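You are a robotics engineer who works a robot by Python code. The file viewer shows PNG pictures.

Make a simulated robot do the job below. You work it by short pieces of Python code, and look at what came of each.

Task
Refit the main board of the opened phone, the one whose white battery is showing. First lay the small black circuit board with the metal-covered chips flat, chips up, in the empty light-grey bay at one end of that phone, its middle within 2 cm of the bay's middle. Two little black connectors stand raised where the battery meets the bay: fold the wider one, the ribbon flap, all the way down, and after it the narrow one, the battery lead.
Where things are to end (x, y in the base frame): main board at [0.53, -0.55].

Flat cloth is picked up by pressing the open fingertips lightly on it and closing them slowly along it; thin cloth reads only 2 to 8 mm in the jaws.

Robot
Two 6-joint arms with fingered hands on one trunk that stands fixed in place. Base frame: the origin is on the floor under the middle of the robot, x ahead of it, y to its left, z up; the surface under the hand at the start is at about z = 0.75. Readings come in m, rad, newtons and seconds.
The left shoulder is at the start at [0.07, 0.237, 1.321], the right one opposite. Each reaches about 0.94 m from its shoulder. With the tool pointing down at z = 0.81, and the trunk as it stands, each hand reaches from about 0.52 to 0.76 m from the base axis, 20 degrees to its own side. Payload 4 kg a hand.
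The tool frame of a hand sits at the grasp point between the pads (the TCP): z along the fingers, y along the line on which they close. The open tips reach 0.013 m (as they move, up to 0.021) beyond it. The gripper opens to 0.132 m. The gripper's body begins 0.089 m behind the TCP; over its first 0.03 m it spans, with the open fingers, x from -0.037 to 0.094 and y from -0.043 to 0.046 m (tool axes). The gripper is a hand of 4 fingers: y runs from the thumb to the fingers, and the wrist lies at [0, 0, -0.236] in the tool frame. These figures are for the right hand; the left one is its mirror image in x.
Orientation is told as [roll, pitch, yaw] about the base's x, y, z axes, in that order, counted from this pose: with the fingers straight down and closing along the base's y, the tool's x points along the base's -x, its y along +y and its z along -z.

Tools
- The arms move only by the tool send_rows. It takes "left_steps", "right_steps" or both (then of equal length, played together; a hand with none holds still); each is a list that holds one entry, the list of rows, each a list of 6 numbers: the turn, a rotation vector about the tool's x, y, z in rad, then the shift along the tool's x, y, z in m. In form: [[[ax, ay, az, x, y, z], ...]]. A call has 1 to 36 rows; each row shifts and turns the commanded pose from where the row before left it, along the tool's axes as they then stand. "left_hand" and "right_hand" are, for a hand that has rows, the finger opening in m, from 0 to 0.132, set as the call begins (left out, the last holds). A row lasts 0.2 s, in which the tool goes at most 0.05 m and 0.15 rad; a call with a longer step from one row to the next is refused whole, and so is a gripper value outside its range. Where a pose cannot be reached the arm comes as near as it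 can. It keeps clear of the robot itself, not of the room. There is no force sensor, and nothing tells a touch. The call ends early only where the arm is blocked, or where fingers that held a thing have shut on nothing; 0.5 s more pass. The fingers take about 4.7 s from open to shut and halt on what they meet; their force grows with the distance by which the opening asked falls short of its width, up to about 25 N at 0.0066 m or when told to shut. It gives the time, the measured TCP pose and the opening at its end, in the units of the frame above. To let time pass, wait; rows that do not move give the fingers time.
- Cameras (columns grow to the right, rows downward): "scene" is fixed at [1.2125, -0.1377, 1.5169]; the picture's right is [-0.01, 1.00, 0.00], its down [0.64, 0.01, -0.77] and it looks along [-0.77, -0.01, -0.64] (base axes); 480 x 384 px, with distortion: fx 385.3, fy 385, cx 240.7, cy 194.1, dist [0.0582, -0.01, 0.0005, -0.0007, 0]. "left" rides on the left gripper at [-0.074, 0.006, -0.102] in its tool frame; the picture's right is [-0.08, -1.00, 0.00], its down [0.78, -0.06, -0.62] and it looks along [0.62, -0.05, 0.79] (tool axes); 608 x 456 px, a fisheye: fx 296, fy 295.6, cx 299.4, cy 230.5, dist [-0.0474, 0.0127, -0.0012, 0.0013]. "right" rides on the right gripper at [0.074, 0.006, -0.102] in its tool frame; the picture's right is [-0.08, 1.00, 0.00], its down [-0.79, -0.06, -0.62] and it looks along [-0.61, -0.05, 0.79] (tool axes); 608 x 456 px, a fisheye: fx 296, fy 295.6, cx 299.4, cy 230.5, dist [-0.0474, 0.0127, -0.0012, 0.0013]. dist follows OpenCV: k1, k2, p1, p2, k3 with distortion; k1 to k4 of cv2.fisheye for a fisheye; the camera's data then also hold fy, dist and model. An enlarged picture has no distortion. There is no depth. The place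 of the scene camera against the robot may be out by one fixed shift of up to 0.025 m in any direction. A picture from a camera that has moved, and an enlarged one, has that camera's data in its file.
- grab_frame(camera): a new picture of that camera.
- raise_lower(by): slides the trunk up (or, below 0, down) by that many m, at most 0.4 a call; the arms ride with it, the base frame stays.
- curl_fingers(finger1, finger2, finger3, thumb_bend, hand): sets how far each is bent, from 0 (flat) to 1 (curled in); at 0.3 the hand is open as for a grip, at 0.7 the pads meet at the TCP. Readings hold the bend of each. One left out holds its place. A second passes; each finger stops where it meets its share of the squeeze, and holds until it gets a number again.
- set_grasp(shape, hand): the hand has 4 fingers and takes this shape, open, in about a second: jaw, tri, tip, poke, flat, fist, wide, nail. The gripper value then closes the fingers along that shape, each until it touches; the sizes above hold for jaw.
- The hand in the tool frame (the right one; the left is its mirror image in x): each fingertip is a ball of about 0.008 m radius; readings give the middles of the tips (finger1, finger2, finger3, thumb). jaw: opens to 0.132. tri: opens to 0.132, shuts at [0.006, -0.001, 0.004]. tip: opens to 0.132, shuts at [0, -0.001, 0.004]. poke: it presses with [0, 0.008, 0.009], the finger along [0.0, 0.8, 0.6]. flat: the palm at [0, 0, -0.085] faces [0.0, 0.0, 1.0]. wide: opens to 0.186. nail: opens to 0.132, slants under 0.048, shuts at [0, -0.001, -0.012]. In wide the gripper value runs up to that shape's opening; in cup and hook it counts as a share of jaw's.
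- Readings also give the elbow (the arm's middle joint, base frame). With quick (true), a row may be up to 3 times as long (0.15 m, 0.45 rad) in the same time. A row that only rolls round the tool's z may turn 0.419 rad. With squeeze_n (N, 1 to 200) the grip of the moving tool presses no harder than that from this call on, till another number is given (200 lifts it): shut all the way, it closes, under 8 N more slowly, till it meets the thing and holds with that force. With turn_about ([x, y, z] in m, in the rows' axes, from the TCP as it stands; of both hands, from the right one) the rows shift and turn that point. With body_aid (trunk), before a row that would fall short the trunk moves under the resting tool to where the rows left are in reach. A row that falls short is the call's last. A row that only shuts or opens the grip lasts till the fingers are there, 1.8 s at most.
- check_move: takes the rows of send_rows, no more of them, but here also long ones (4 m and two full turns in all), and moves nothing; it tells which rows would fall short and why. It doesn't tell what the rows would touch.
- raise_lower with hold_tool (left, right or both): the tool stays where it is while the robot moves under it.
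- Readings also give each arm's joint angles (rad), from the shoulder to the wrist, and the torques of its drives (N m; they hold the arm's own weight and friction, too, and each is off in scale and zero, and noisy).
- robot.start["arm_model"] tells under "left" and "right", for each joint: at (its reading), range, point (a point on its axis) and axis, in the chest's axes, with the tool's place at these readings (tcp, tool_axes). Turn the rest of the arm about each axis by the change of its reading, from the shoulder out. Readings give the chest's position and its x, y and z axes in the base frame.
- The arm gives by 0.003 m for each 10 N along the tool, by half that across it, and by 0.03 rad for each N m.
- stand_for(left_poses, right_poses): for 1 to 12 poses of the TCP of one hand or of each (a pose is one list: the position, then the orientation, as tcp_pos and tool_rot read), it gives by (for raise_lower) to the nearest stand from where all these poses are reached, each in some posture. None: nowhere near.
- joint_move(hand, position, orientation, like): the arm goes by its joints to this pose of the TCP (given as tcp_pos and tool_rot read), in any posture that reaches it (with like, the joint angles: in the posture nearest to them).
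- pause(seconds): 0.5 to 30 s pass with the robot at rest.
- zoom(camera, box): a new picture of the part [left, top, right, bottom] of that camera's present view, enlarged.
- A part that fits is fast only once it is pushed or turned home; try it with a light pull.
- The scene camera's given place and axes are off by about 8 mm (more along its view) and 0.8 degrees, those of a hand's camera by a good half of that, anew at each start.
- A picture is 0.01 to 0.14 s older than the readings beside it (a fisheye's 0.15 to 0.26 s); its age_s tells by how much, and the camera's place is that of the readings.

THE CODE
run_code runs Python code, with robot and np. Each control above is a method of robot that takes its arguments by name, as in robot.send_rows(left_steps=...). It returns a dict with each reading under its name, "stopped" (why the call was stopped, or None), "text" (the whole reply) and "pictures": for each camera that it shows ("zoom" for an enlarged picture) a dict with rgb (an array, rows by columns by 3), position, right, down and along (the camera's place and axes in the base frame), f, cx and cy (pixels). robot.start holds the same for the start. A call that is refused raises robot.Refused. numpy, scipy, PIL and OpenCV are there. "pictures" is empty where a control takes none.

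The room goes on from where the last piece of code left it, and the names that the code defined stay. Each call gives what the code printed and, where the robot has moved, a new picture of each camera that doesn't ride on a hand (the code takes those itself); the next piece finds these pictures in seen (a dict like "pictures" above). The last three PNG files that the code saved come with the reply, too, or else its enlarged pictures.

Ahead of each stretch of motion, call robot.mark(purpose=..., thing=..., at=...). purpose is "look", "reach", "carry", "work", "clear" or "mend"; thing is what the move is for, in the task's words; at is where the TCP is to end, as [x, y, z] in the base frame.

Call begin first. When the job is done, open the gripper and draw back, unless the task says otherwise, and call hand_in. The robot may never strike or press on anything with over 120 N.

Request:
begin()

```text
The code runs in /workdir/runs/start0.
clock: 0.0
left_tcp_pos: [0.6997, 0.237, 0.9398]
left_tool_rot: [-0.001, -0.001, 0.002]
left_gripper_width: 0.1317
left_shape: jaw
left_bend: [0.3, 0.3, 0.3, 0.3]
left_fingertips: [[-0.0235, 0.0744, 0.0047], [-0.0003, 0.0739, 0.0049], [0.0228, 0.0739, 0.0047], [0.0003, -0.0758, 0.0042]]
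left_joint angles: [0.86, 0.0, 0.0, 0.995, 0.0, -1.854, 1.571]
left_joint torques: [22.34, -0.42, -0.62, 8.95, 0.03, -0.12, -0.02]
left_elbow: [0.3596, 0.235, 1.1092]
right_tcp_pos: [0.3997, -0.4953, 0.939]
right_tool_rot: [0.001, -0.001, 0.0]
right_gripper_width: 0.1319
right_shape: jaw
right_bend: [0.3, 0.3, 0.3, 0.3]
right_fingertips: [[0.0232, 0.0733, 0.0055], [0.0005, 0.074, 0.0042], [-0.0232, 0.0745, 0.0043], [-0.0001, -0.0747, 0.0039]]
right_joint angles: [-0.398, 1.55, 0.0, 1.958, -1.749, 1.211, 1.986]
right_joint torques: [7.91, 15.05, -0.29, 0.85, 0.14, -0.04, -0.09]
right_elbow: [0.0974, -0.5956, 1.3004]
trunk travel left (down, up): [-0.803, 0.137]
chest position: [0.0002, -0.0, 1.319]
chest axes: [[1.0, 0.0002, -0.0003], [-0.0002, 1.0, 0.0001], [0.0003, -0.0001, 1.0]]
at 0 s; pictures: scene
```

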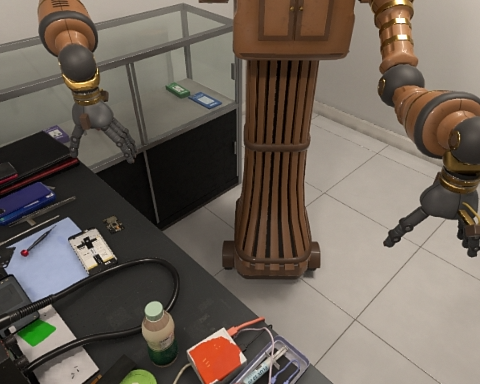

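```python
from PIL import Image
import cv2
print(robot.start.keys())
print(robot.start['arm_model'])
def save(p,name,scale=1):
    im=Image.fromarray(np.asarray(p['rgb']).astype(np.uint8))
    if scale!=1: im=im.resize((int(im.width*scale),int(im.height*scale)),Image.LANCZOS)
    im.save(name)
z=robot.zoom(camera='scene',box=[55,205,145,277])
zs=z['pictures']['zoom']
print({k:v for k,v in zs.items() if k!='rgb'}, zs['rgb'].shape)
save(zs,'z1.png',2)
g=robot.grab_frame(camera='right')
r0=g['pictures']['right']
print({k:v for k,v in r0.items() if k!='rgb'})
save(r0,'r0.png',2)
g=robot.grab_frame(camera='scene')
s0=g['pictures']['scene']
print({k:v for k,v in s0.items() if k!='rgb'})
save(s0,'s0.png',2.5)
```

```text
dict_keys(['stopped', 'text', 'clock', 'left_tcp_pos', 'left_tool_rot', 'left_gripper_width', 'left_shape', 'left_bend', 'left_fingertips', 'left_joint angles', 'left_joint torques', 'left_elbow', 'right_tcp_pos', 'right_tool_rot', 'right_gripper_width', 'right_shape', 'right_bend', 'right_fingertips', 'right_joint angles', 'right_joint torques', 'right_elbow', 'trunk travel left (down, up)', 'chest position', 'chest axes', 'pictures', 'arm_model'])
{'left': {'at': [0.85975, -0.00017, 0.0, 0.99431, -0.00035, -1.85406, 1.57027], 'range': [[-1.15192, 2.96706], [-0.40143, 2.56563], [0.0, 0.0], [0.03491, 2.51327], [-2.86234, 2.86234], [-2.00713, 2.00713], [-3.00197, 3.00197]], 'point': [[0.0696, 0.1639, 0.0003], [0.0696, 0.2368, 0.0003], [0.1511, 0.2368, -0.0699], [0.3616, 0.2368, -0.2099], [0.4753, 0.2368, -0.2093], [0.6983, 0.2367, -0.1443], [0.6983, 0.2368, -0.1993]], 'axis': [[0.0, -1.0, 0.0001], [0.6524, 0.0001, 0.7579], [0.0, 0.0, 0.0], [-0.0001, -1.0, 0.0002], [-0.9601, 0.0, -0.2798], [0.0, -1.0, -0.0002], [-0.0003, -0.0002, 1.0]], 'slides': [False, False,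 False, False, False, False, False], 'tcp': [0.6984, 0.2368, -0.3807], 'tool_axes': [[-1.0, 0.0004, -0.0003], [0.0004, 1.0, 0.0002], [0.0003, 0.0002, -1.0]]}, 'right': {'at': [-0.39863, 1.54915, 0.0, 1.95861, -1.74812, 1.21143, 1.98636], 'range': [[-1.15192, 2.96706], [-0.40143, 2.56563], [0.0, 0.0], [0.03491, 2.51327], [-2.86234, 2.86234], [-2.00713, 2.00713], [-3.00197, 3.00197]], 'point': [[0.0696, -0.1637, 0.0003], [0.0696, -0.2366, 0.0003], [0.0687, -0.3441, -0.0018], [0.0954, -0.5949, -0.019], [0.1996, -0.5825, -0.0626], [0.3986, -0.4947, -0.1442], [0.3986, -0.4947, -0.1992]], 'axis': [[0.0, -1.0, 0.0001], [-0.9217, 0.0, 0.3879], [0.0, 0.0, 0.0], [0.3878, -0.0216, 0.9215], [0.8564, 0.3781, -0.3515], [-0.4038, 0.9148, 0.0001], [0.0, 0.0001, -1.0]], 'slides': [False, False, False, False, False, False, False], 'tcp': [0.3986, -0.4947, -0.3806], 'tool_axes': [[-1.0, -0.0002, 0.0], [-0.0002, 1.0, 0.0001], [0.0, 0.0001, -1.0]]}}
{'position': array([ 1.2125, -0.1377,  1.5169]), 'right': array([-0.0089,  1.    ,  0.    ]), 'down': array([ 0.6428,  0.0057, -0.766 ]), 'along': array([-0.766 , -0.0068, -0.6429]), 'f': 2065.6, 'cx': 985.6, 'cy': -57.6, 'age_s': 0.082} (384, 480, 3)
{'position': array([ 0.3263, -0.4897,  1.0409]), 'right': array([7.860e-02, 9.969e-01, 6.000e-04]), 'down': array([ 0.7846, -0.0622,  0.6169]), 'along': array([ 0.615, -0.048, -0.787]), 'f': 296.0, 'cx': 299.4, 'cy': 230.5, 'fy': 295.6, 'dist': array([-0.0474,  0.0127, -0.0012,  0.0013]), 'model': 'fisheye', 'age_s': 0.201}
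{'position': array([ 1.2125, -0.1377,  1.5169]), 'right': array([-0.0089,  1.    ,  0.    ]), 'down': array([ 0.6428,  0.0057, -0.766 ]), 'along': array([-0.766 , -0.0068, -0.6429]), 'f': 385.3, 'cx': 240.7, 'cy': 194.1, 'fy': 385.0, 'dist': array([ 0.0582, -0.01  ,  0.0005, -0.0007,  0.    ]), 'model': 'radial', 'age_s': 0.082}
at 0 s; pictures: z1.png, r0.png, s0.png
```

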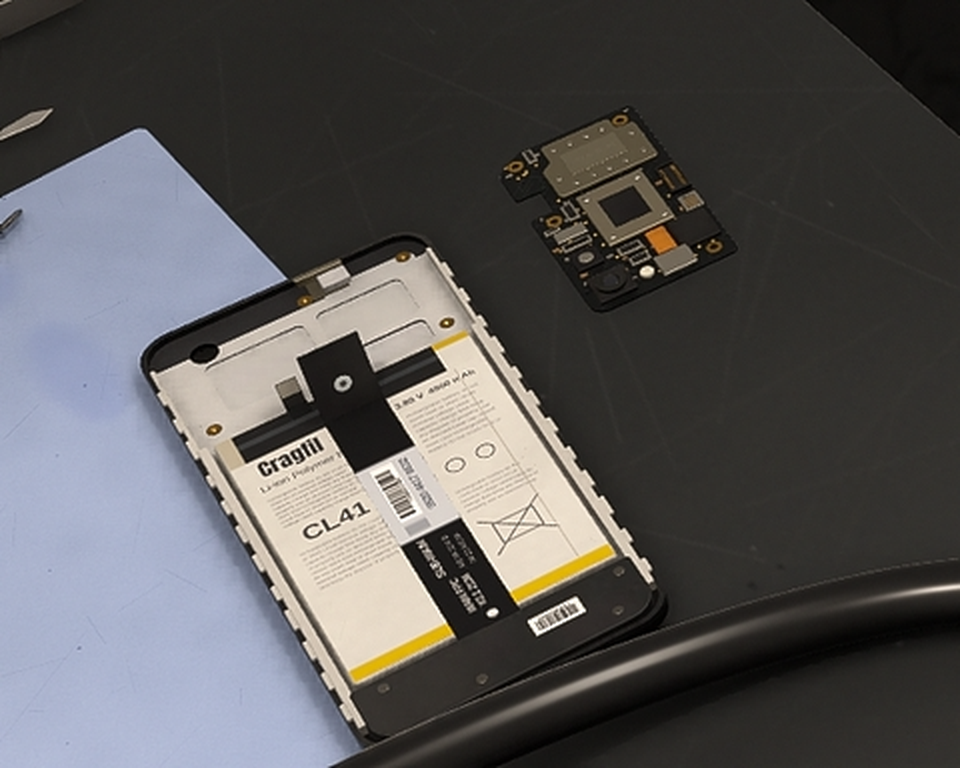

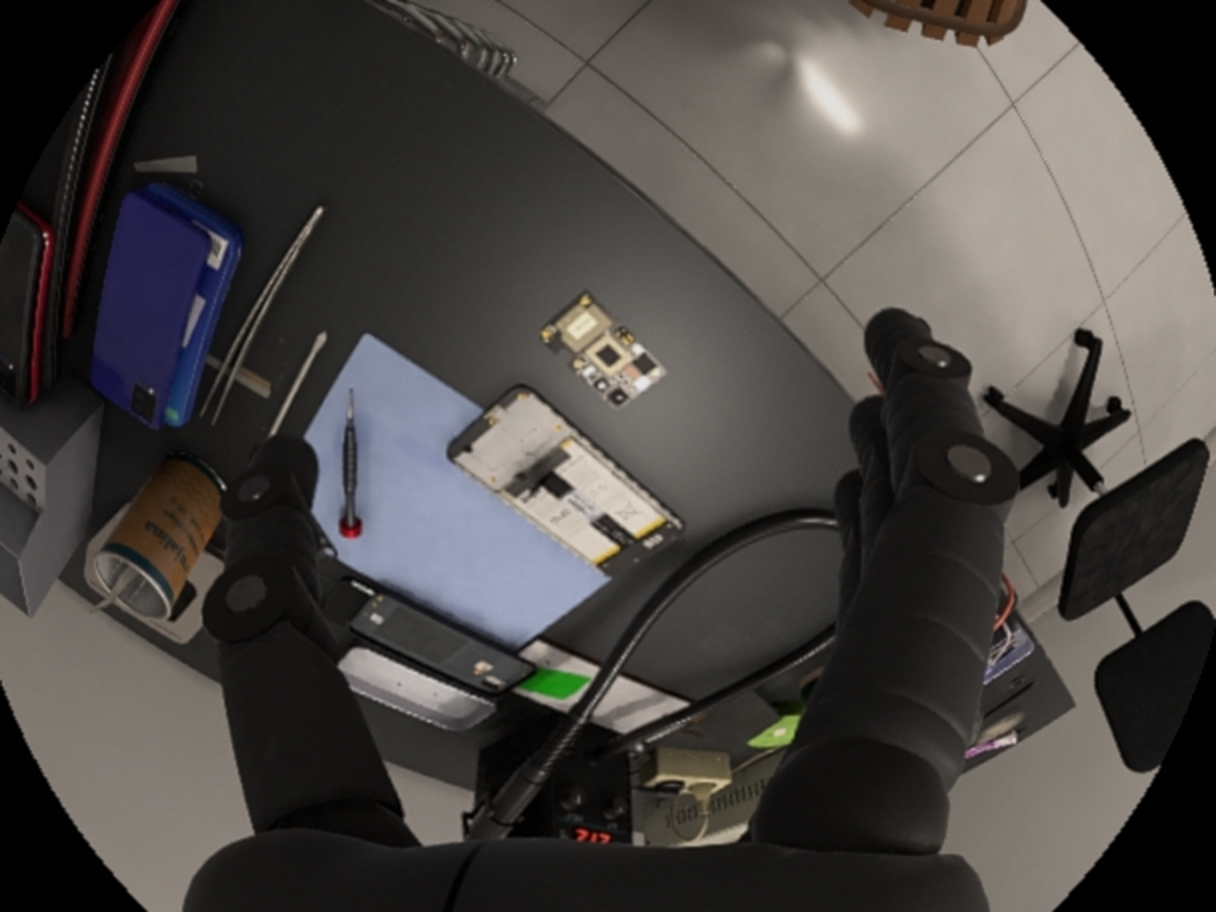

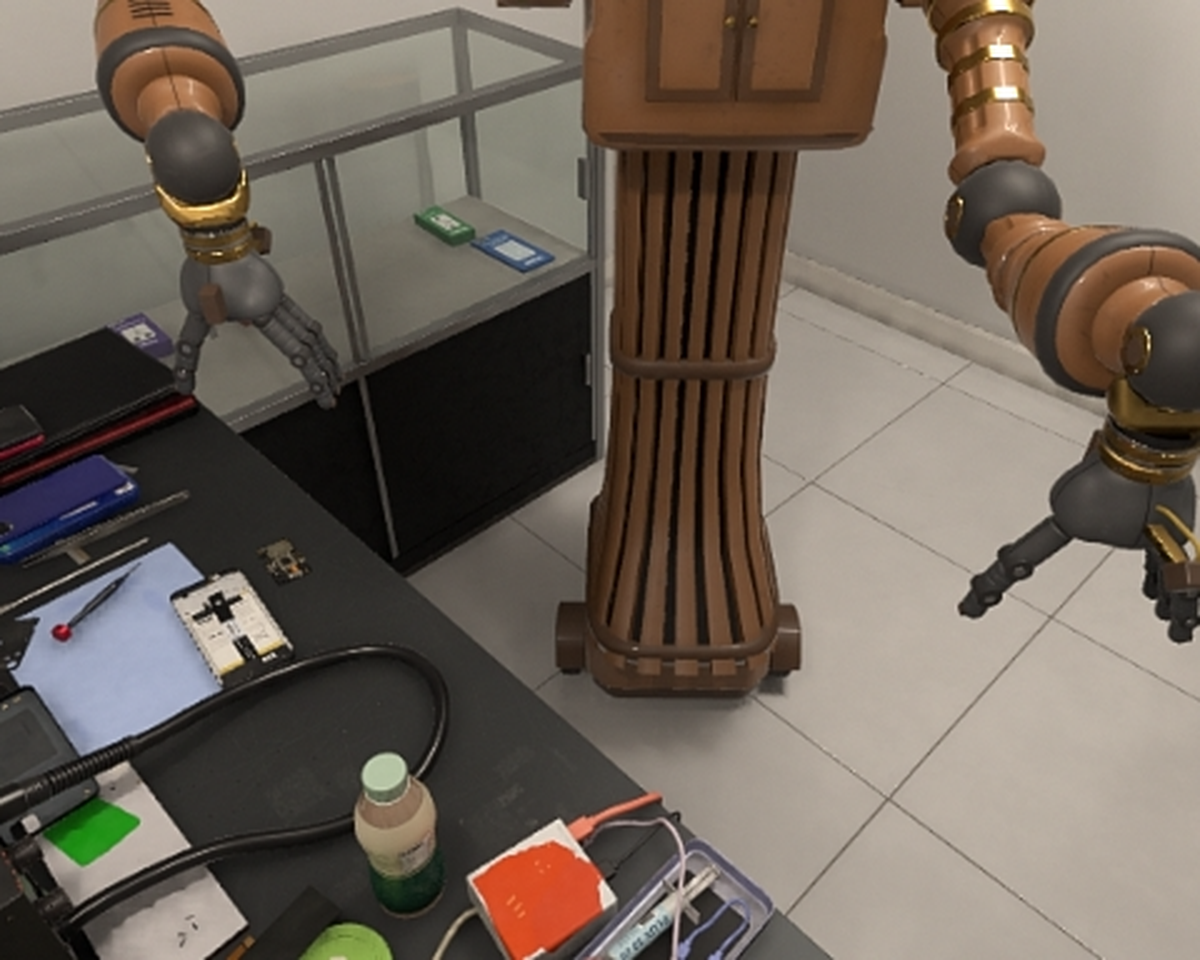

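```python
def zoom(cam,box,name,scale=2):
    p=robot.zoom(camera=cam,box=box)['pictures']['zoom']
    save(p,name,scale)
    return p
zr_b=zoom('right',[255,135,355,210],'a.png')
zr_p=zoom('right',[215,180,315,255],'b.png')
zs_p=zoom('scene',[62,208,130,262],'c.png',2.5)
for p in (zr_b,zr_p,zs_p): print({k:v for k,v in p.items() if k!='rgb'}, p['rgb'].shape)
```

```text
{'position': array([ 0.3263, -0.4897,  1.0409]), 'right': array([7.860e-02, 9.969e-01, 6.000e-04]), 'down': array([ 0.7846, -0.0622,  0.6169]), 'along': array([ 0.615, -0.048, -0.787]), 'f': 1706.9, 'cx': 268.9, 'cy': 654.3, 'age_s': 0.201} (608, 608, 3)
{'position': array([ 0.3263, -0.4897,  1.0409]), 'right': array([7.860e-02, 9.969e-01, 6.000e-04]), 'down': array([ 0.7846, -0.0622,  0.6169]), 'along': array([ 0.615, -0.048, -0.787]), 'f': 1733.4, 'cx': 515.7, 'cy': 384.1, 'age_s': 0.201} (608, 608, 3)
{'position': array([ 1.2125, -0.1377,  1.5169]), 'right': array([-0.0089,  1.    ,  0.    ]), 'down': array([ 0.6428,  0.0057, -0.766 ]), 'along': array([-0.766 , -0.0068, -0.6429]), 'f': 2752.2, 'cx': 1262.5, 'cy': -97.9, 'age_s': 0.082} (384, 480, 3)
at 0 s; pictures: a.png, b.png, c.png
```

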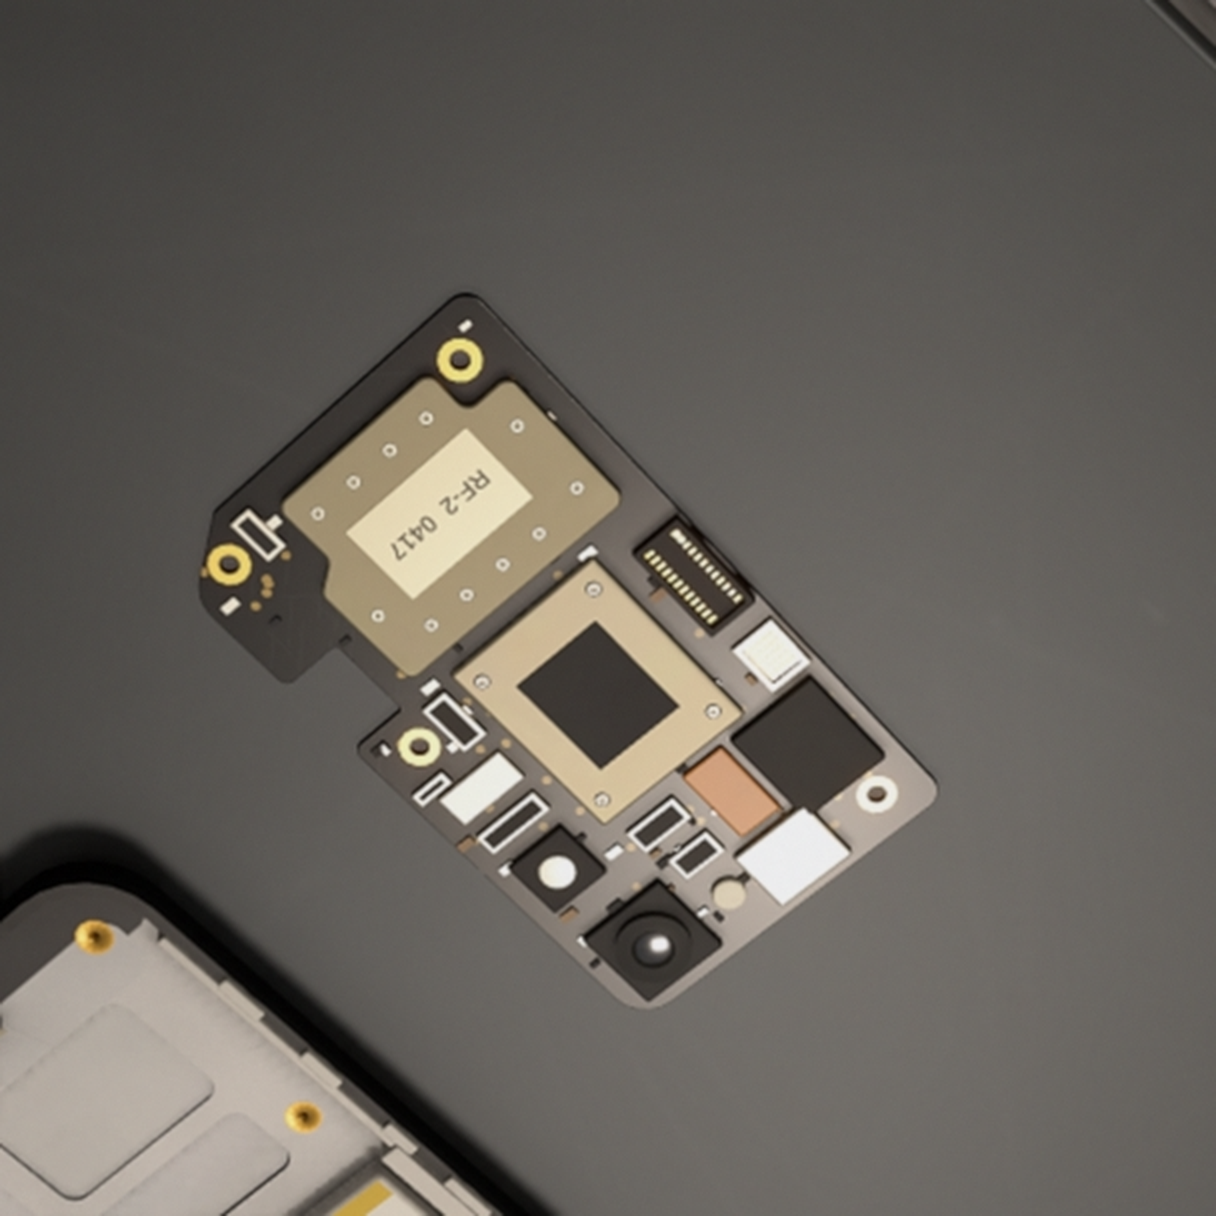

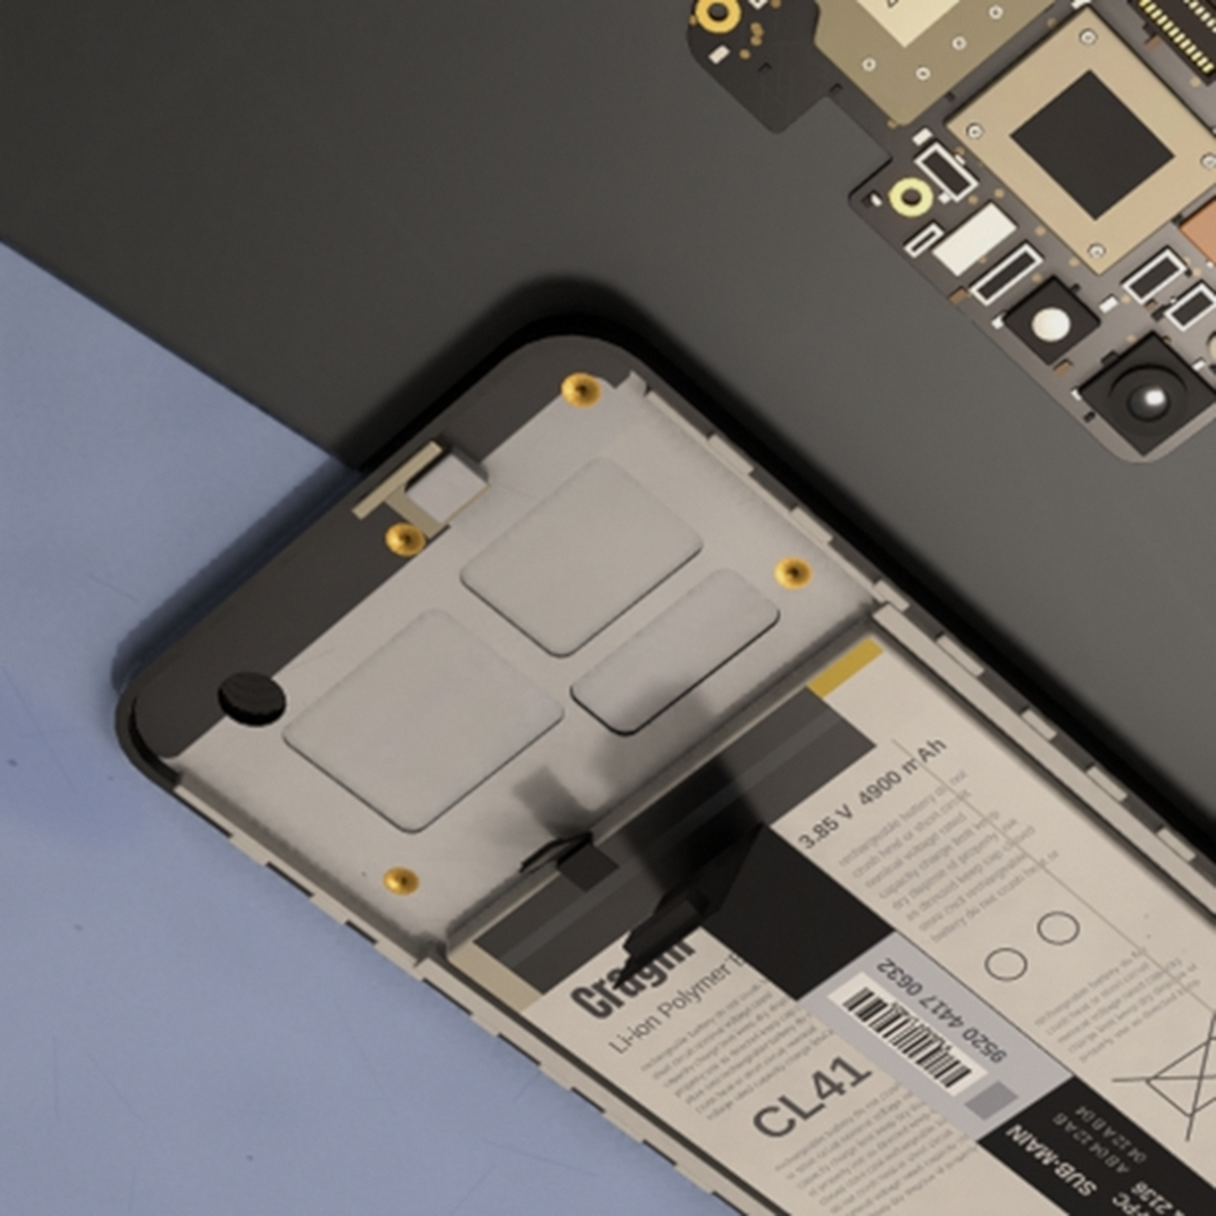

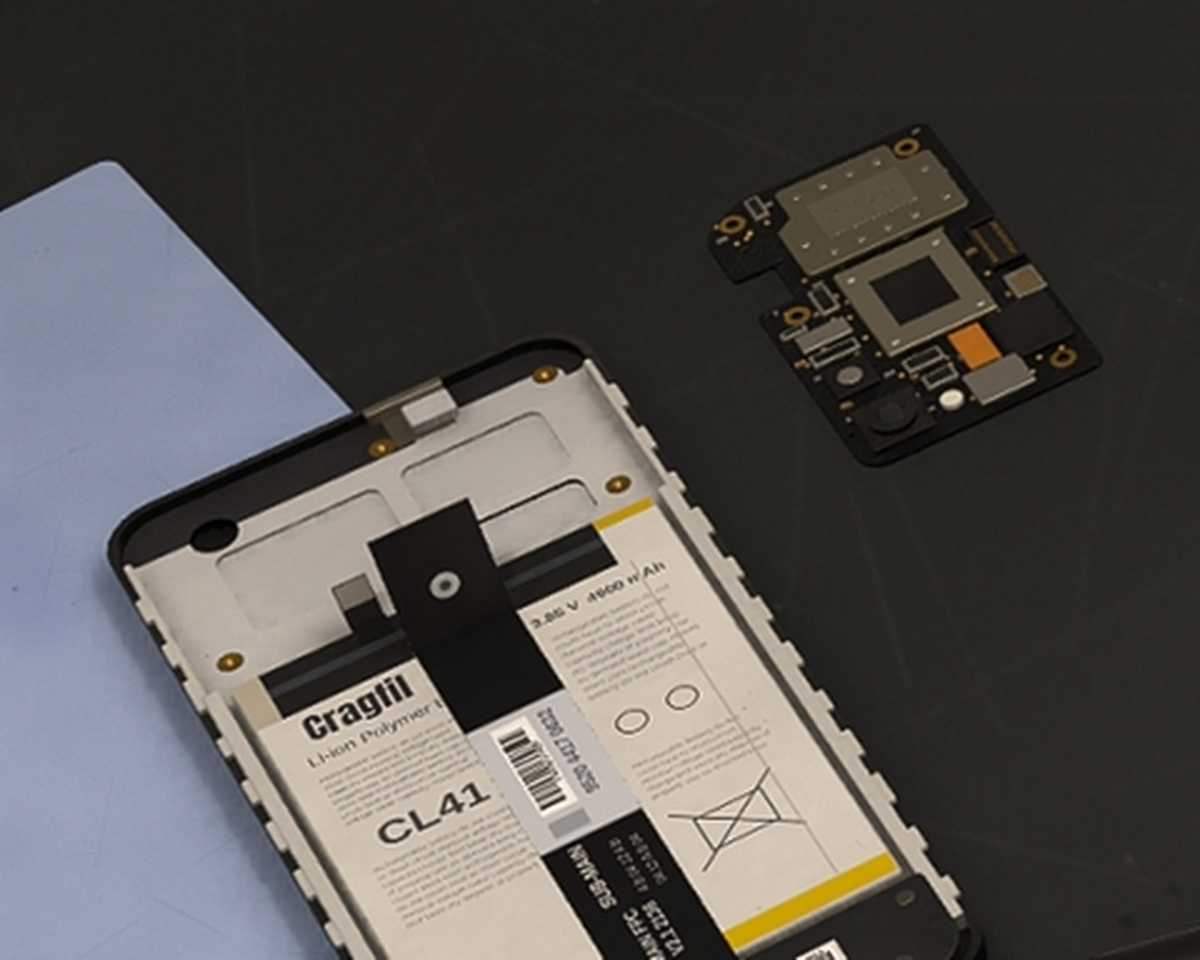

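```python
from scipy.spatial.transform import Rotation as Rot
np.set_printoptions(precision=4,suppress=True,linewidth=160)
def ray(p,uv,scale=1):
    u=(uv[0]+0.5)/scale-0.5; v=(uv[1]+0.5)/scale-0.5
    if p.get('model')=='fisheye':
        K=np.array([[p['f'],0,p['cx']],[0,p['fy'],p['cy']],[0,0,1]])
        x,y=cv2.fisheye.undistortPoints(np.array([[[u,v]]],float),K,np.array(p['dist']))[0,0]
    elif p.get('model')=='radial':
        K=np.array([[p['f'],0,p['cx']],[0,p['fy'],p['cy']],[0,0,1]])
        x,y=cv2.undistortPoints(np.array([[[u,v]]],float),K,np.array(p['dist']))[0,0]
    else:
        x=(u-p['cx'])/p['f']; y=(v-p['cy'])/p['f']
    d=np.array(p['along'])+x*np.array(p['right'])+y*np.array(p['down'])
    return np.array(p['position']),d/np.linalg.norm(d)
def tri(rays):
    A=np.zeros((3,3));b=np.zeros(3)
    for o,d in rays:
        M=np.eye(3)-np.outer(d,d);A+=M;b+=M@o
    X=np.linalg.solve(A,b)
    return X,[np.linalg.norm(np.cross(X-o,d)) for o,d in rays]
def onz(r,z):
    o,d=r; return o+d*(z-o[2])/d[2]
Hr=[(459,359),(229,564),(419,746),(876,794)]
Hs=[(906,147),(732,224),(797,316),(1063,357)]
Pr=[(793,572),(581,389),(404,539),(401,881)]
Ps=[(618,484),(545,374),(380,448),(230,662)]
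for a,b in zip(Hr,Hs):
    print('H',tri([ray(zr_b,a,2),ray(zs_p,b,2.5)]),onz(ray(zr_b,a,2),0.751),onz(ray(zs_p,b,2.5),0.751))
for a,b in zip(Pr,Ps):
    print('P',tri([ray(zr_p,a,2),ray(zs_p,b,2.5)]),onz(ray(zr_p,a,2),0.755),onz(ray(zs_p,b,2.5),0.755))
for c in [(465,285),(945,790),(648,1018),(190,590),(215,510)]:
    print(onz(ray(zr_b,c,2),0.751))
zr_f=zoom('right',[245,225,295,262],'a.png')
zs_f=zoom('scene',[76,232,100,252],'b.png',2.5)
zr_w=zoom('right',[200,170,360,310],'c.png')
```

```text
H (array([ 0.4325, -0.5004,  0.7796]), [np.float64(0.004186657225332202), np.float64(0.004186657225332376)]) [ 0.4457 -0.506   0.751 ] [ 0.4018 -0.51    0.751 ]
H (array([ 0.4491, -0.522 ,  0.7792]), [np.float64(0.0031962750011217222), np.float64(0.0031962750011217175)]) [ 0.4636 -0.5289  0.751 ] [ 0.42   -0.5332  0.751 ]
H (array([ 0.4679, -0.5077,  0.7778]), [np.float64(0.0036688499659898346), np.float64(0.0036688499659898203)]) [ 0.4838 -0.5134  0.751 ] [ 0.4408 -0.5171  0.751 ]
H (array([ 0.4759, -0.4668,  0.7765]), [np.float64(0.0051553107147789025), np.float64(0.005155310714778866)]) [ 0.4925 -0.4699  0.751 ] [ 0.4495 -0.4729  0.751 ]
P (array([ 0.5048, -0.5229,  0.7796]), [np.float64(0.002834646850581302), np.float64(0.0028346468505813537)]) [ 0.5228 -0.5291  0.755 ] [ 0.4814 -0.5326  0.755 ]
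P (array([ 0.4833, -0.5394,  0.7809]), [np.float64(0.0023334583155211366), np.float64(0.002333458315521255)]) [ 0.4999 -0.5469  0.755 ] [ 0.4579 -0.5508  0.755 ]
P (array([ 0.4984, -0.5587,  0.7803]), [np.float64(0.0015612858287597153), np.float64(0.0015612858287598333)]) [ 0.5158 -0.5672  0.755 ] [ 0.4741 -0.5714  0.755 ]
P (array([ 0.5397, -0.5674,  0.7787]), [np.float64(0.0013277294292724808), np.float64(0.001327729429272369)]) [ 0.5596 -0.576   0.755 ] [ 0.5184 -0.5797  0.755 ]
[ 0.439  -0.5048  0.751 ]
[ 0.4925 -0.4633  0.751 ]
[ 0.5164 -0.4934  0.751 ]
[ 0.4659 -0.5329  0.751 ]
[ 0.4582 -0.5295  0.751 ]
at 0 s; pictures: a.png, b.png, c.png
```

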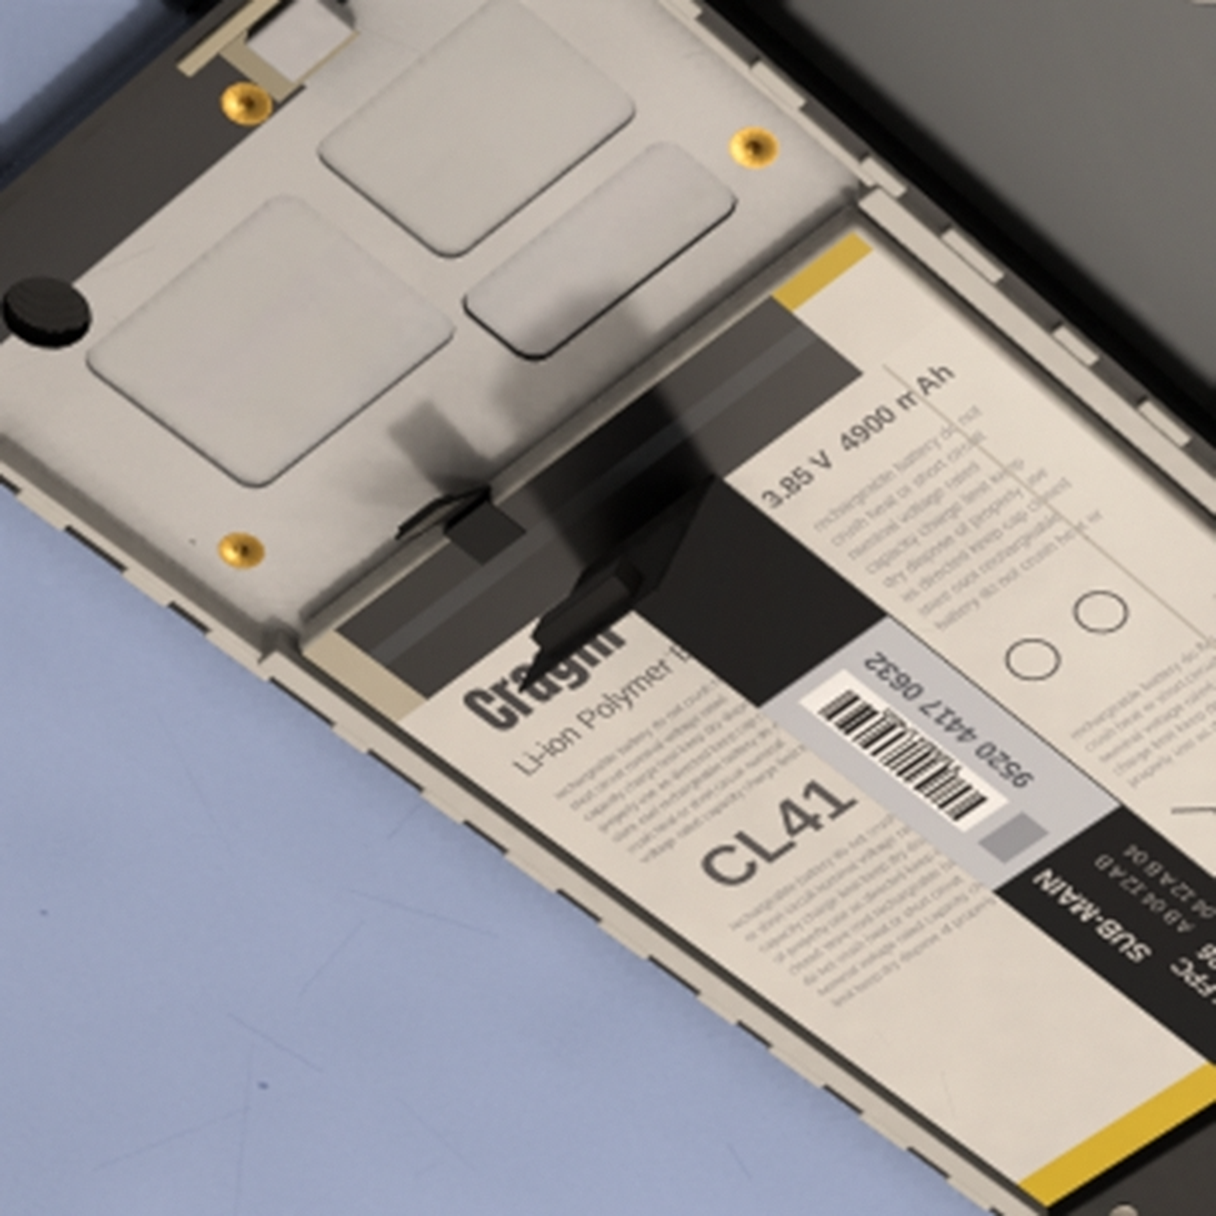

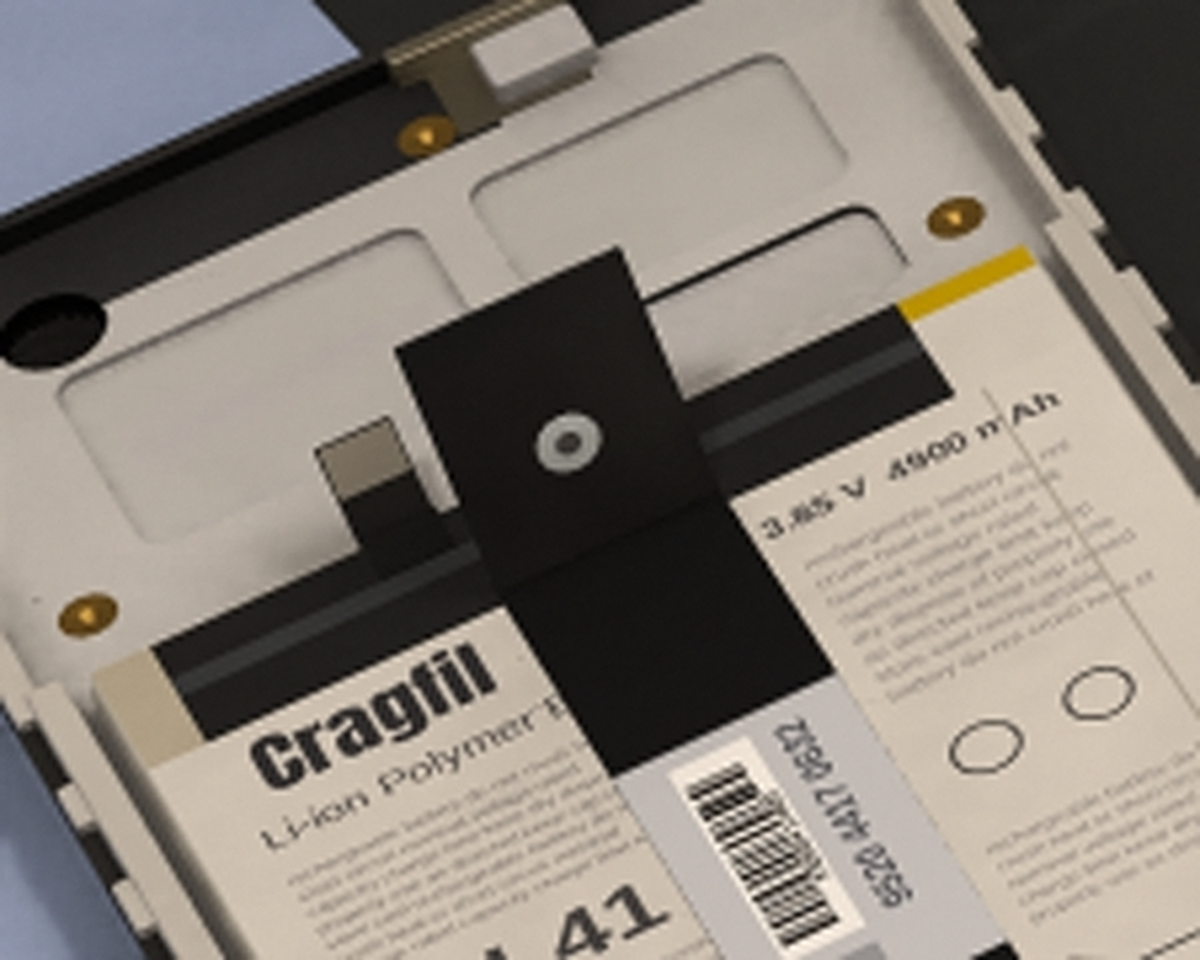

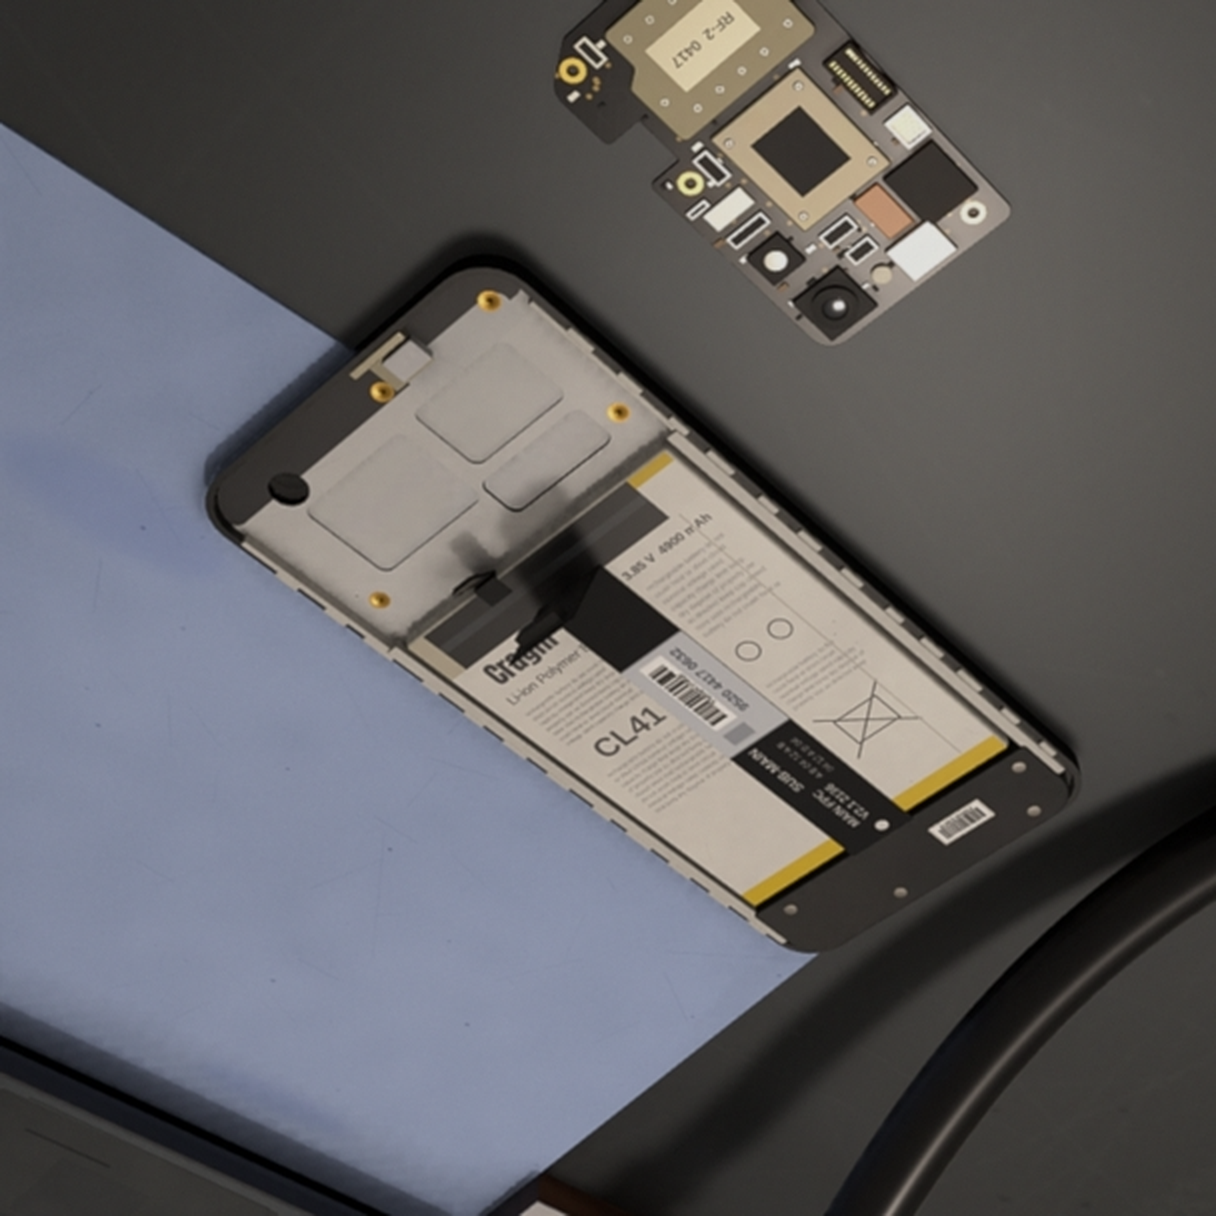

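```python
from scipy.optimize import least_squares
def proj(p,X):
    d=np.asarray(X)-p['position']
    c=np.array([d@p['right'],d@p['down'],d@p['along']])
    if p.get('model')=='fisheye':
        K=np.array([[p['f'],0,p['cx']],[0,p['fy'],p['cy']],[0,0,1]])
        return cv2.fisheye.projectPoints(c.reshape(1,1,3),np.zeros(3),np.zeros(3),K,np.array(p['dist']))[0][0,0]
    return np.array([p['f']*c[0]/c[2]+p['cx'],p['f']*c[1]/c[2]+p['cy']])
def adj(p,x):
    q=dict(p);R=Rot.from_rotvec(x[3:6]).as_matrix()
    q['position']=p['position']+x[:3]
    for k in('right','down','along'):q[k]=R@p[k]
    return q
H=np.array([onz(ray(zr_b,a,2),0.751) for a in Hr])
P=np.array([onz(ray(zr_p,a,2),0.756) for a in Pr])
def res(x):
    q=adj(zs_p,x);r=[]
    for a,b in zip(Hr,Hs): r+=list((proj(q,onz(ray(zr_b,a,2),0.751))+.5)*2.5-.5-b)
    for a,b in zip(Pr,Ps): r+=list((proj(q,onz(ray(zr_p,a,2),x[6]))+.5)*2.5-.5-b)
    return np.r_[np.array(r)/2,x[:3]/0.015,x[3:6]/0.01]
s=least_squares(res,np.r_[np.zeros(6),0.756]);xs=s.x;print(xs,s.fun)
P=np.array([onz(ray(zr_p,a,2),xs[6]) for a in Pr])
def frame(Q):
    u=Q[3]-Q[0];u[2]=0;u/=np.linalg.norm(u);v=np.array([u[1],-u[0],0]);return Q[0],u,v
def loc(F,X): d=X-F[0];return np.array([d@F[1],d@F[2],d[2]])*1000
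FB=frame(H);FP=frame(P)
print([loc(FB,h) for h in H]);print([loc(FP,h) for h in P])
print('board outline')
for c in [(465,292),(600,435),(800,650),(938,790),(648,1008),(500,880),(358,748),(400,710),(335,648),(288,683),(200,592),(213,512)]:
    print(c,loc(FB,onz(ray(zr_b,c,2),0.751)))
q=adj(zs_f,xs)
for n,a,b in [('rib hinge R',(720,478),(722,490)),('rib top L',(520,692),(396,349)),('rib top R',(650,600),(620,247)),('lead topL',(397,537),(315,451)),('lead topR',(440,500),(390,416)),('lead hingeR',(490,497),(435,512)),('lead hingeL',(445,530),(362,549)),('yellow corner',(853,233),(1024,246)),('tape corner',(862,374),(954,395)),('tapeL',(335,630),(150,648)),('black end R',(888,616),(835,671)),('black end L',(761,707),(612,777))]:
    X,e=tri([ray(zr_f,a,2),ray(q,b,2.5)]);print(n,X,loc(FP,X),np.round(e[0]*1000,2))
print('phone outline')
for c in [(450,405),(250,578),(130,760),(300,885),(700,415),(870,600),(445,935)]:
    print(c,loc(FP,onz(ray(zr_p,c,2),xs[6]+0.001)))
```

```text
[ 0.0293 -0.0058 -0.0012  0.0035 -0.0083 -0.0034  0.7546] [ 0.147  -0.0292  0.2722  0.2644 -0.0657 -0.1525 -0.5576  0.1003  0.2718 -0.4807  0.2986 -0.3365  0.4833 -0.166  -0.8228  0.8059  1.9519 -0.3877 -0.0771
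  0.3501 -0.8297 -0.3415]
[array([0., 0., 0.]), array([ 0.2025, 29.1361,  0.    ]), array([25.6688, 29.1151,  0.    ]), array([59.0511, -0.    ,  0.    ])]
[array([0., 0., 0.]), array([-0.1837, 29.0897,  0.    ]), array([25.6908, 29.1279,  0.    ]), array([59.7103, -0.    ,  0.    ])]
board outline
(465, 292) [-4.1227 -4.5547  0.    ]
(600, 435) [13.7173 -4.5406  0.    ]
(800, 650) [42.2698 -4.3113  0.    ]
(938, 790) [62.7201 -4.7064  0.    ]
(648, 1008) [62.8133 32.413   0.    ]
(500, 880) [41.7766 33.3871  0.    ]
(358, 748) [21.9126 33.5856  0.    ]
(400, 710) [21.6657 27.8127  0.    ]
(335, 648) [12.8772 27.8551  0.    ]
(288, 683) [12.5135 33.6847  0.    ]
(200, 592) [ 0.3816 33.1324  0.    ]
(213, 512) [-4.3999 26.5531  0.    ]
rib hinge R [ 0.5522 -0.5352  0.7586] [ 22.7887 -19.1052   4.0392] 0.06
rib top L [ 0.5572 -0.5504  0.7774] [ 37.7653 -13.6827  22.8185] 0.04
rib top R [ 0.5483 -0.5387  0.7777] [ 23.0849 -13.8725  23.1306] 0.24
lead topL [ 0.5528 -0.5609  0.7628] [43.3608 -3.7086  8.2293] 0.01
lead topR [ 0.5495 -0.557   0.7626] [38.2258 -3.5232  8.0366] 0.06
lead hingeR [ 0.5535 -0.5541  0.7577] [38.3927 -8.4357  3.0852] 0.03
lead hingeL [ 0.5566 -0.5581  0.7575] [43.5248 -8.4291  2.9555] 0.14
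yellow corner [ 0.5294 -0.522   0.7579] [-1.7135 -9.3497  3.3659] 0.05
tape corner [ 0.5431 -0.5228  0.758 ] [  7.3176 -19.6055   3.4481] 0.04
tapeL [ 0.566  -0.5688  0.7582] [57.7142 -9.2064  3.6121] 0.08
black end R [ 0.5679 -0.5233  0.7585] [ 23.0592 -38.8072   3.8985] 0.0
black end L [ 0.5771 -0.535   0.7584] [ 37.9437 -38.8293   3.8567] 0.09
phone outline
(450, 405) [ 9.9222 36.7889  1.    ]
(250, 578) [40.0036 36.827   1.    ]
(130, 760) [67.2471 30.4774  1.    ]
(300, 885) [67.3673  7.4369  1.    ]
(700, 415) [-7.018  19.6287  1.    ]
(870, 600) [-3.8038 -7.2261  1.    ]
(445, 935) [61.2677 -7.8286  1.    ]
at 0 s; pictures: none, as the robot has not moved
```

```python
from scipy.spatial.transform import Slerp
R0=np.diag([-1.,1,-1])
def Rof(rpy): return Rot.from_euler('xyz',rpy).as_matrix()@R0
def rpyof(R): return Rot.from_matrix(R@R0).as_euler('xyz')
def rows_for(p0,Ra,poses):
    rows=[];p=np.array(p0,float);R=Ra
    for q,S in poses:
        rows.append(list(Rot.from_matrix(R.T@S).as_rotvec())+list(R.T@(np.array(q)-p)))
        p=np.array(q,float);R=S
    return [[float(v) for v in r] for r in rows]
def line(p0,Ra,p1,Rb,n,ease=True):
    sl=Slerp([0,1],Rot.from_matrix([Ra,Rb]));out=[]
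    for i in range(1,n+1):
        t=i/n
        if ease: t=0.5*t+0.5*(3*t*t-2*t**3)
        t=min(t,1)
        out.append((np.array(p0)+(np.array(p1)-p0)*t,sl(t).as_matrix()))
    return out
st=robot.start
cp=np.array(st['right_tcp_pos']);cR=Rof(st['right_tool_rot'])
yawB=np.arctan2(FB[1][1],FB[1][0]);yawP=np.arctan2(FP[1][1],FP[1][0]);print(np.degrees([yawB,yawP]))
def W(F,u,v,z=0): return F[0]+F[1]*u/1000+F[2]*v/1000+np.array([0,0,z/1000])
gB=W(FB,15,14.5,0);gP=W(FP,15,14.5,0);print(gB,gP)
poses=[(gB+[0,0,0.06],Rof([0,0,yawB])),(gB,Rof([0,0,yawB])),(gB+[0,0,0.05],Rof([0,0,yawB])),(gP+[0,0,0.05],Rof([0,0,yawP])),(gP,Rof([0,0,yawP]))]
r=robot.check_move(right_steps=[rows_for(cp,cR,poses)]);print(r)
print(robot.stand_for(right_poses=[list(p)+list(rpyof(R)) for p,R in poses])['text'])
a=zoom('scene',[55,95,155,175],'a.png',2.5)
b=zoom('right',[400,135,500,235],'b.png',1.5)
c=zoom('right',[90,200,190,300],'c.png',1.5)
```

```text
[ 37.6223 -51.8622]
[ 0.4664 -0.5083  0.751 ] [ 0.521  -0.5499  0.7546]
{'stopped': None, 'text': 'every row is in reach\nright fingertips at the last pose, as now bent (base frame): [[0.564, -0.486, 0.75], [0.578, -0.504, 0.75], [0.592, -0.522, 0.75], [0.461, -0.596, 0.751]]', 'every row is in reach': '', 'right fingertips at the last pose, as now bent (base frame)': [[0.564, -0.486, 0.75], [0.578, -0.504, 0.75], [0.592, -0.522, 0.75], [0.461, -0.596, 0.751]], 'pictures': {}}
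by: -0.2
at 0 s; pictures: scene, a.png, b.png, c.png
```

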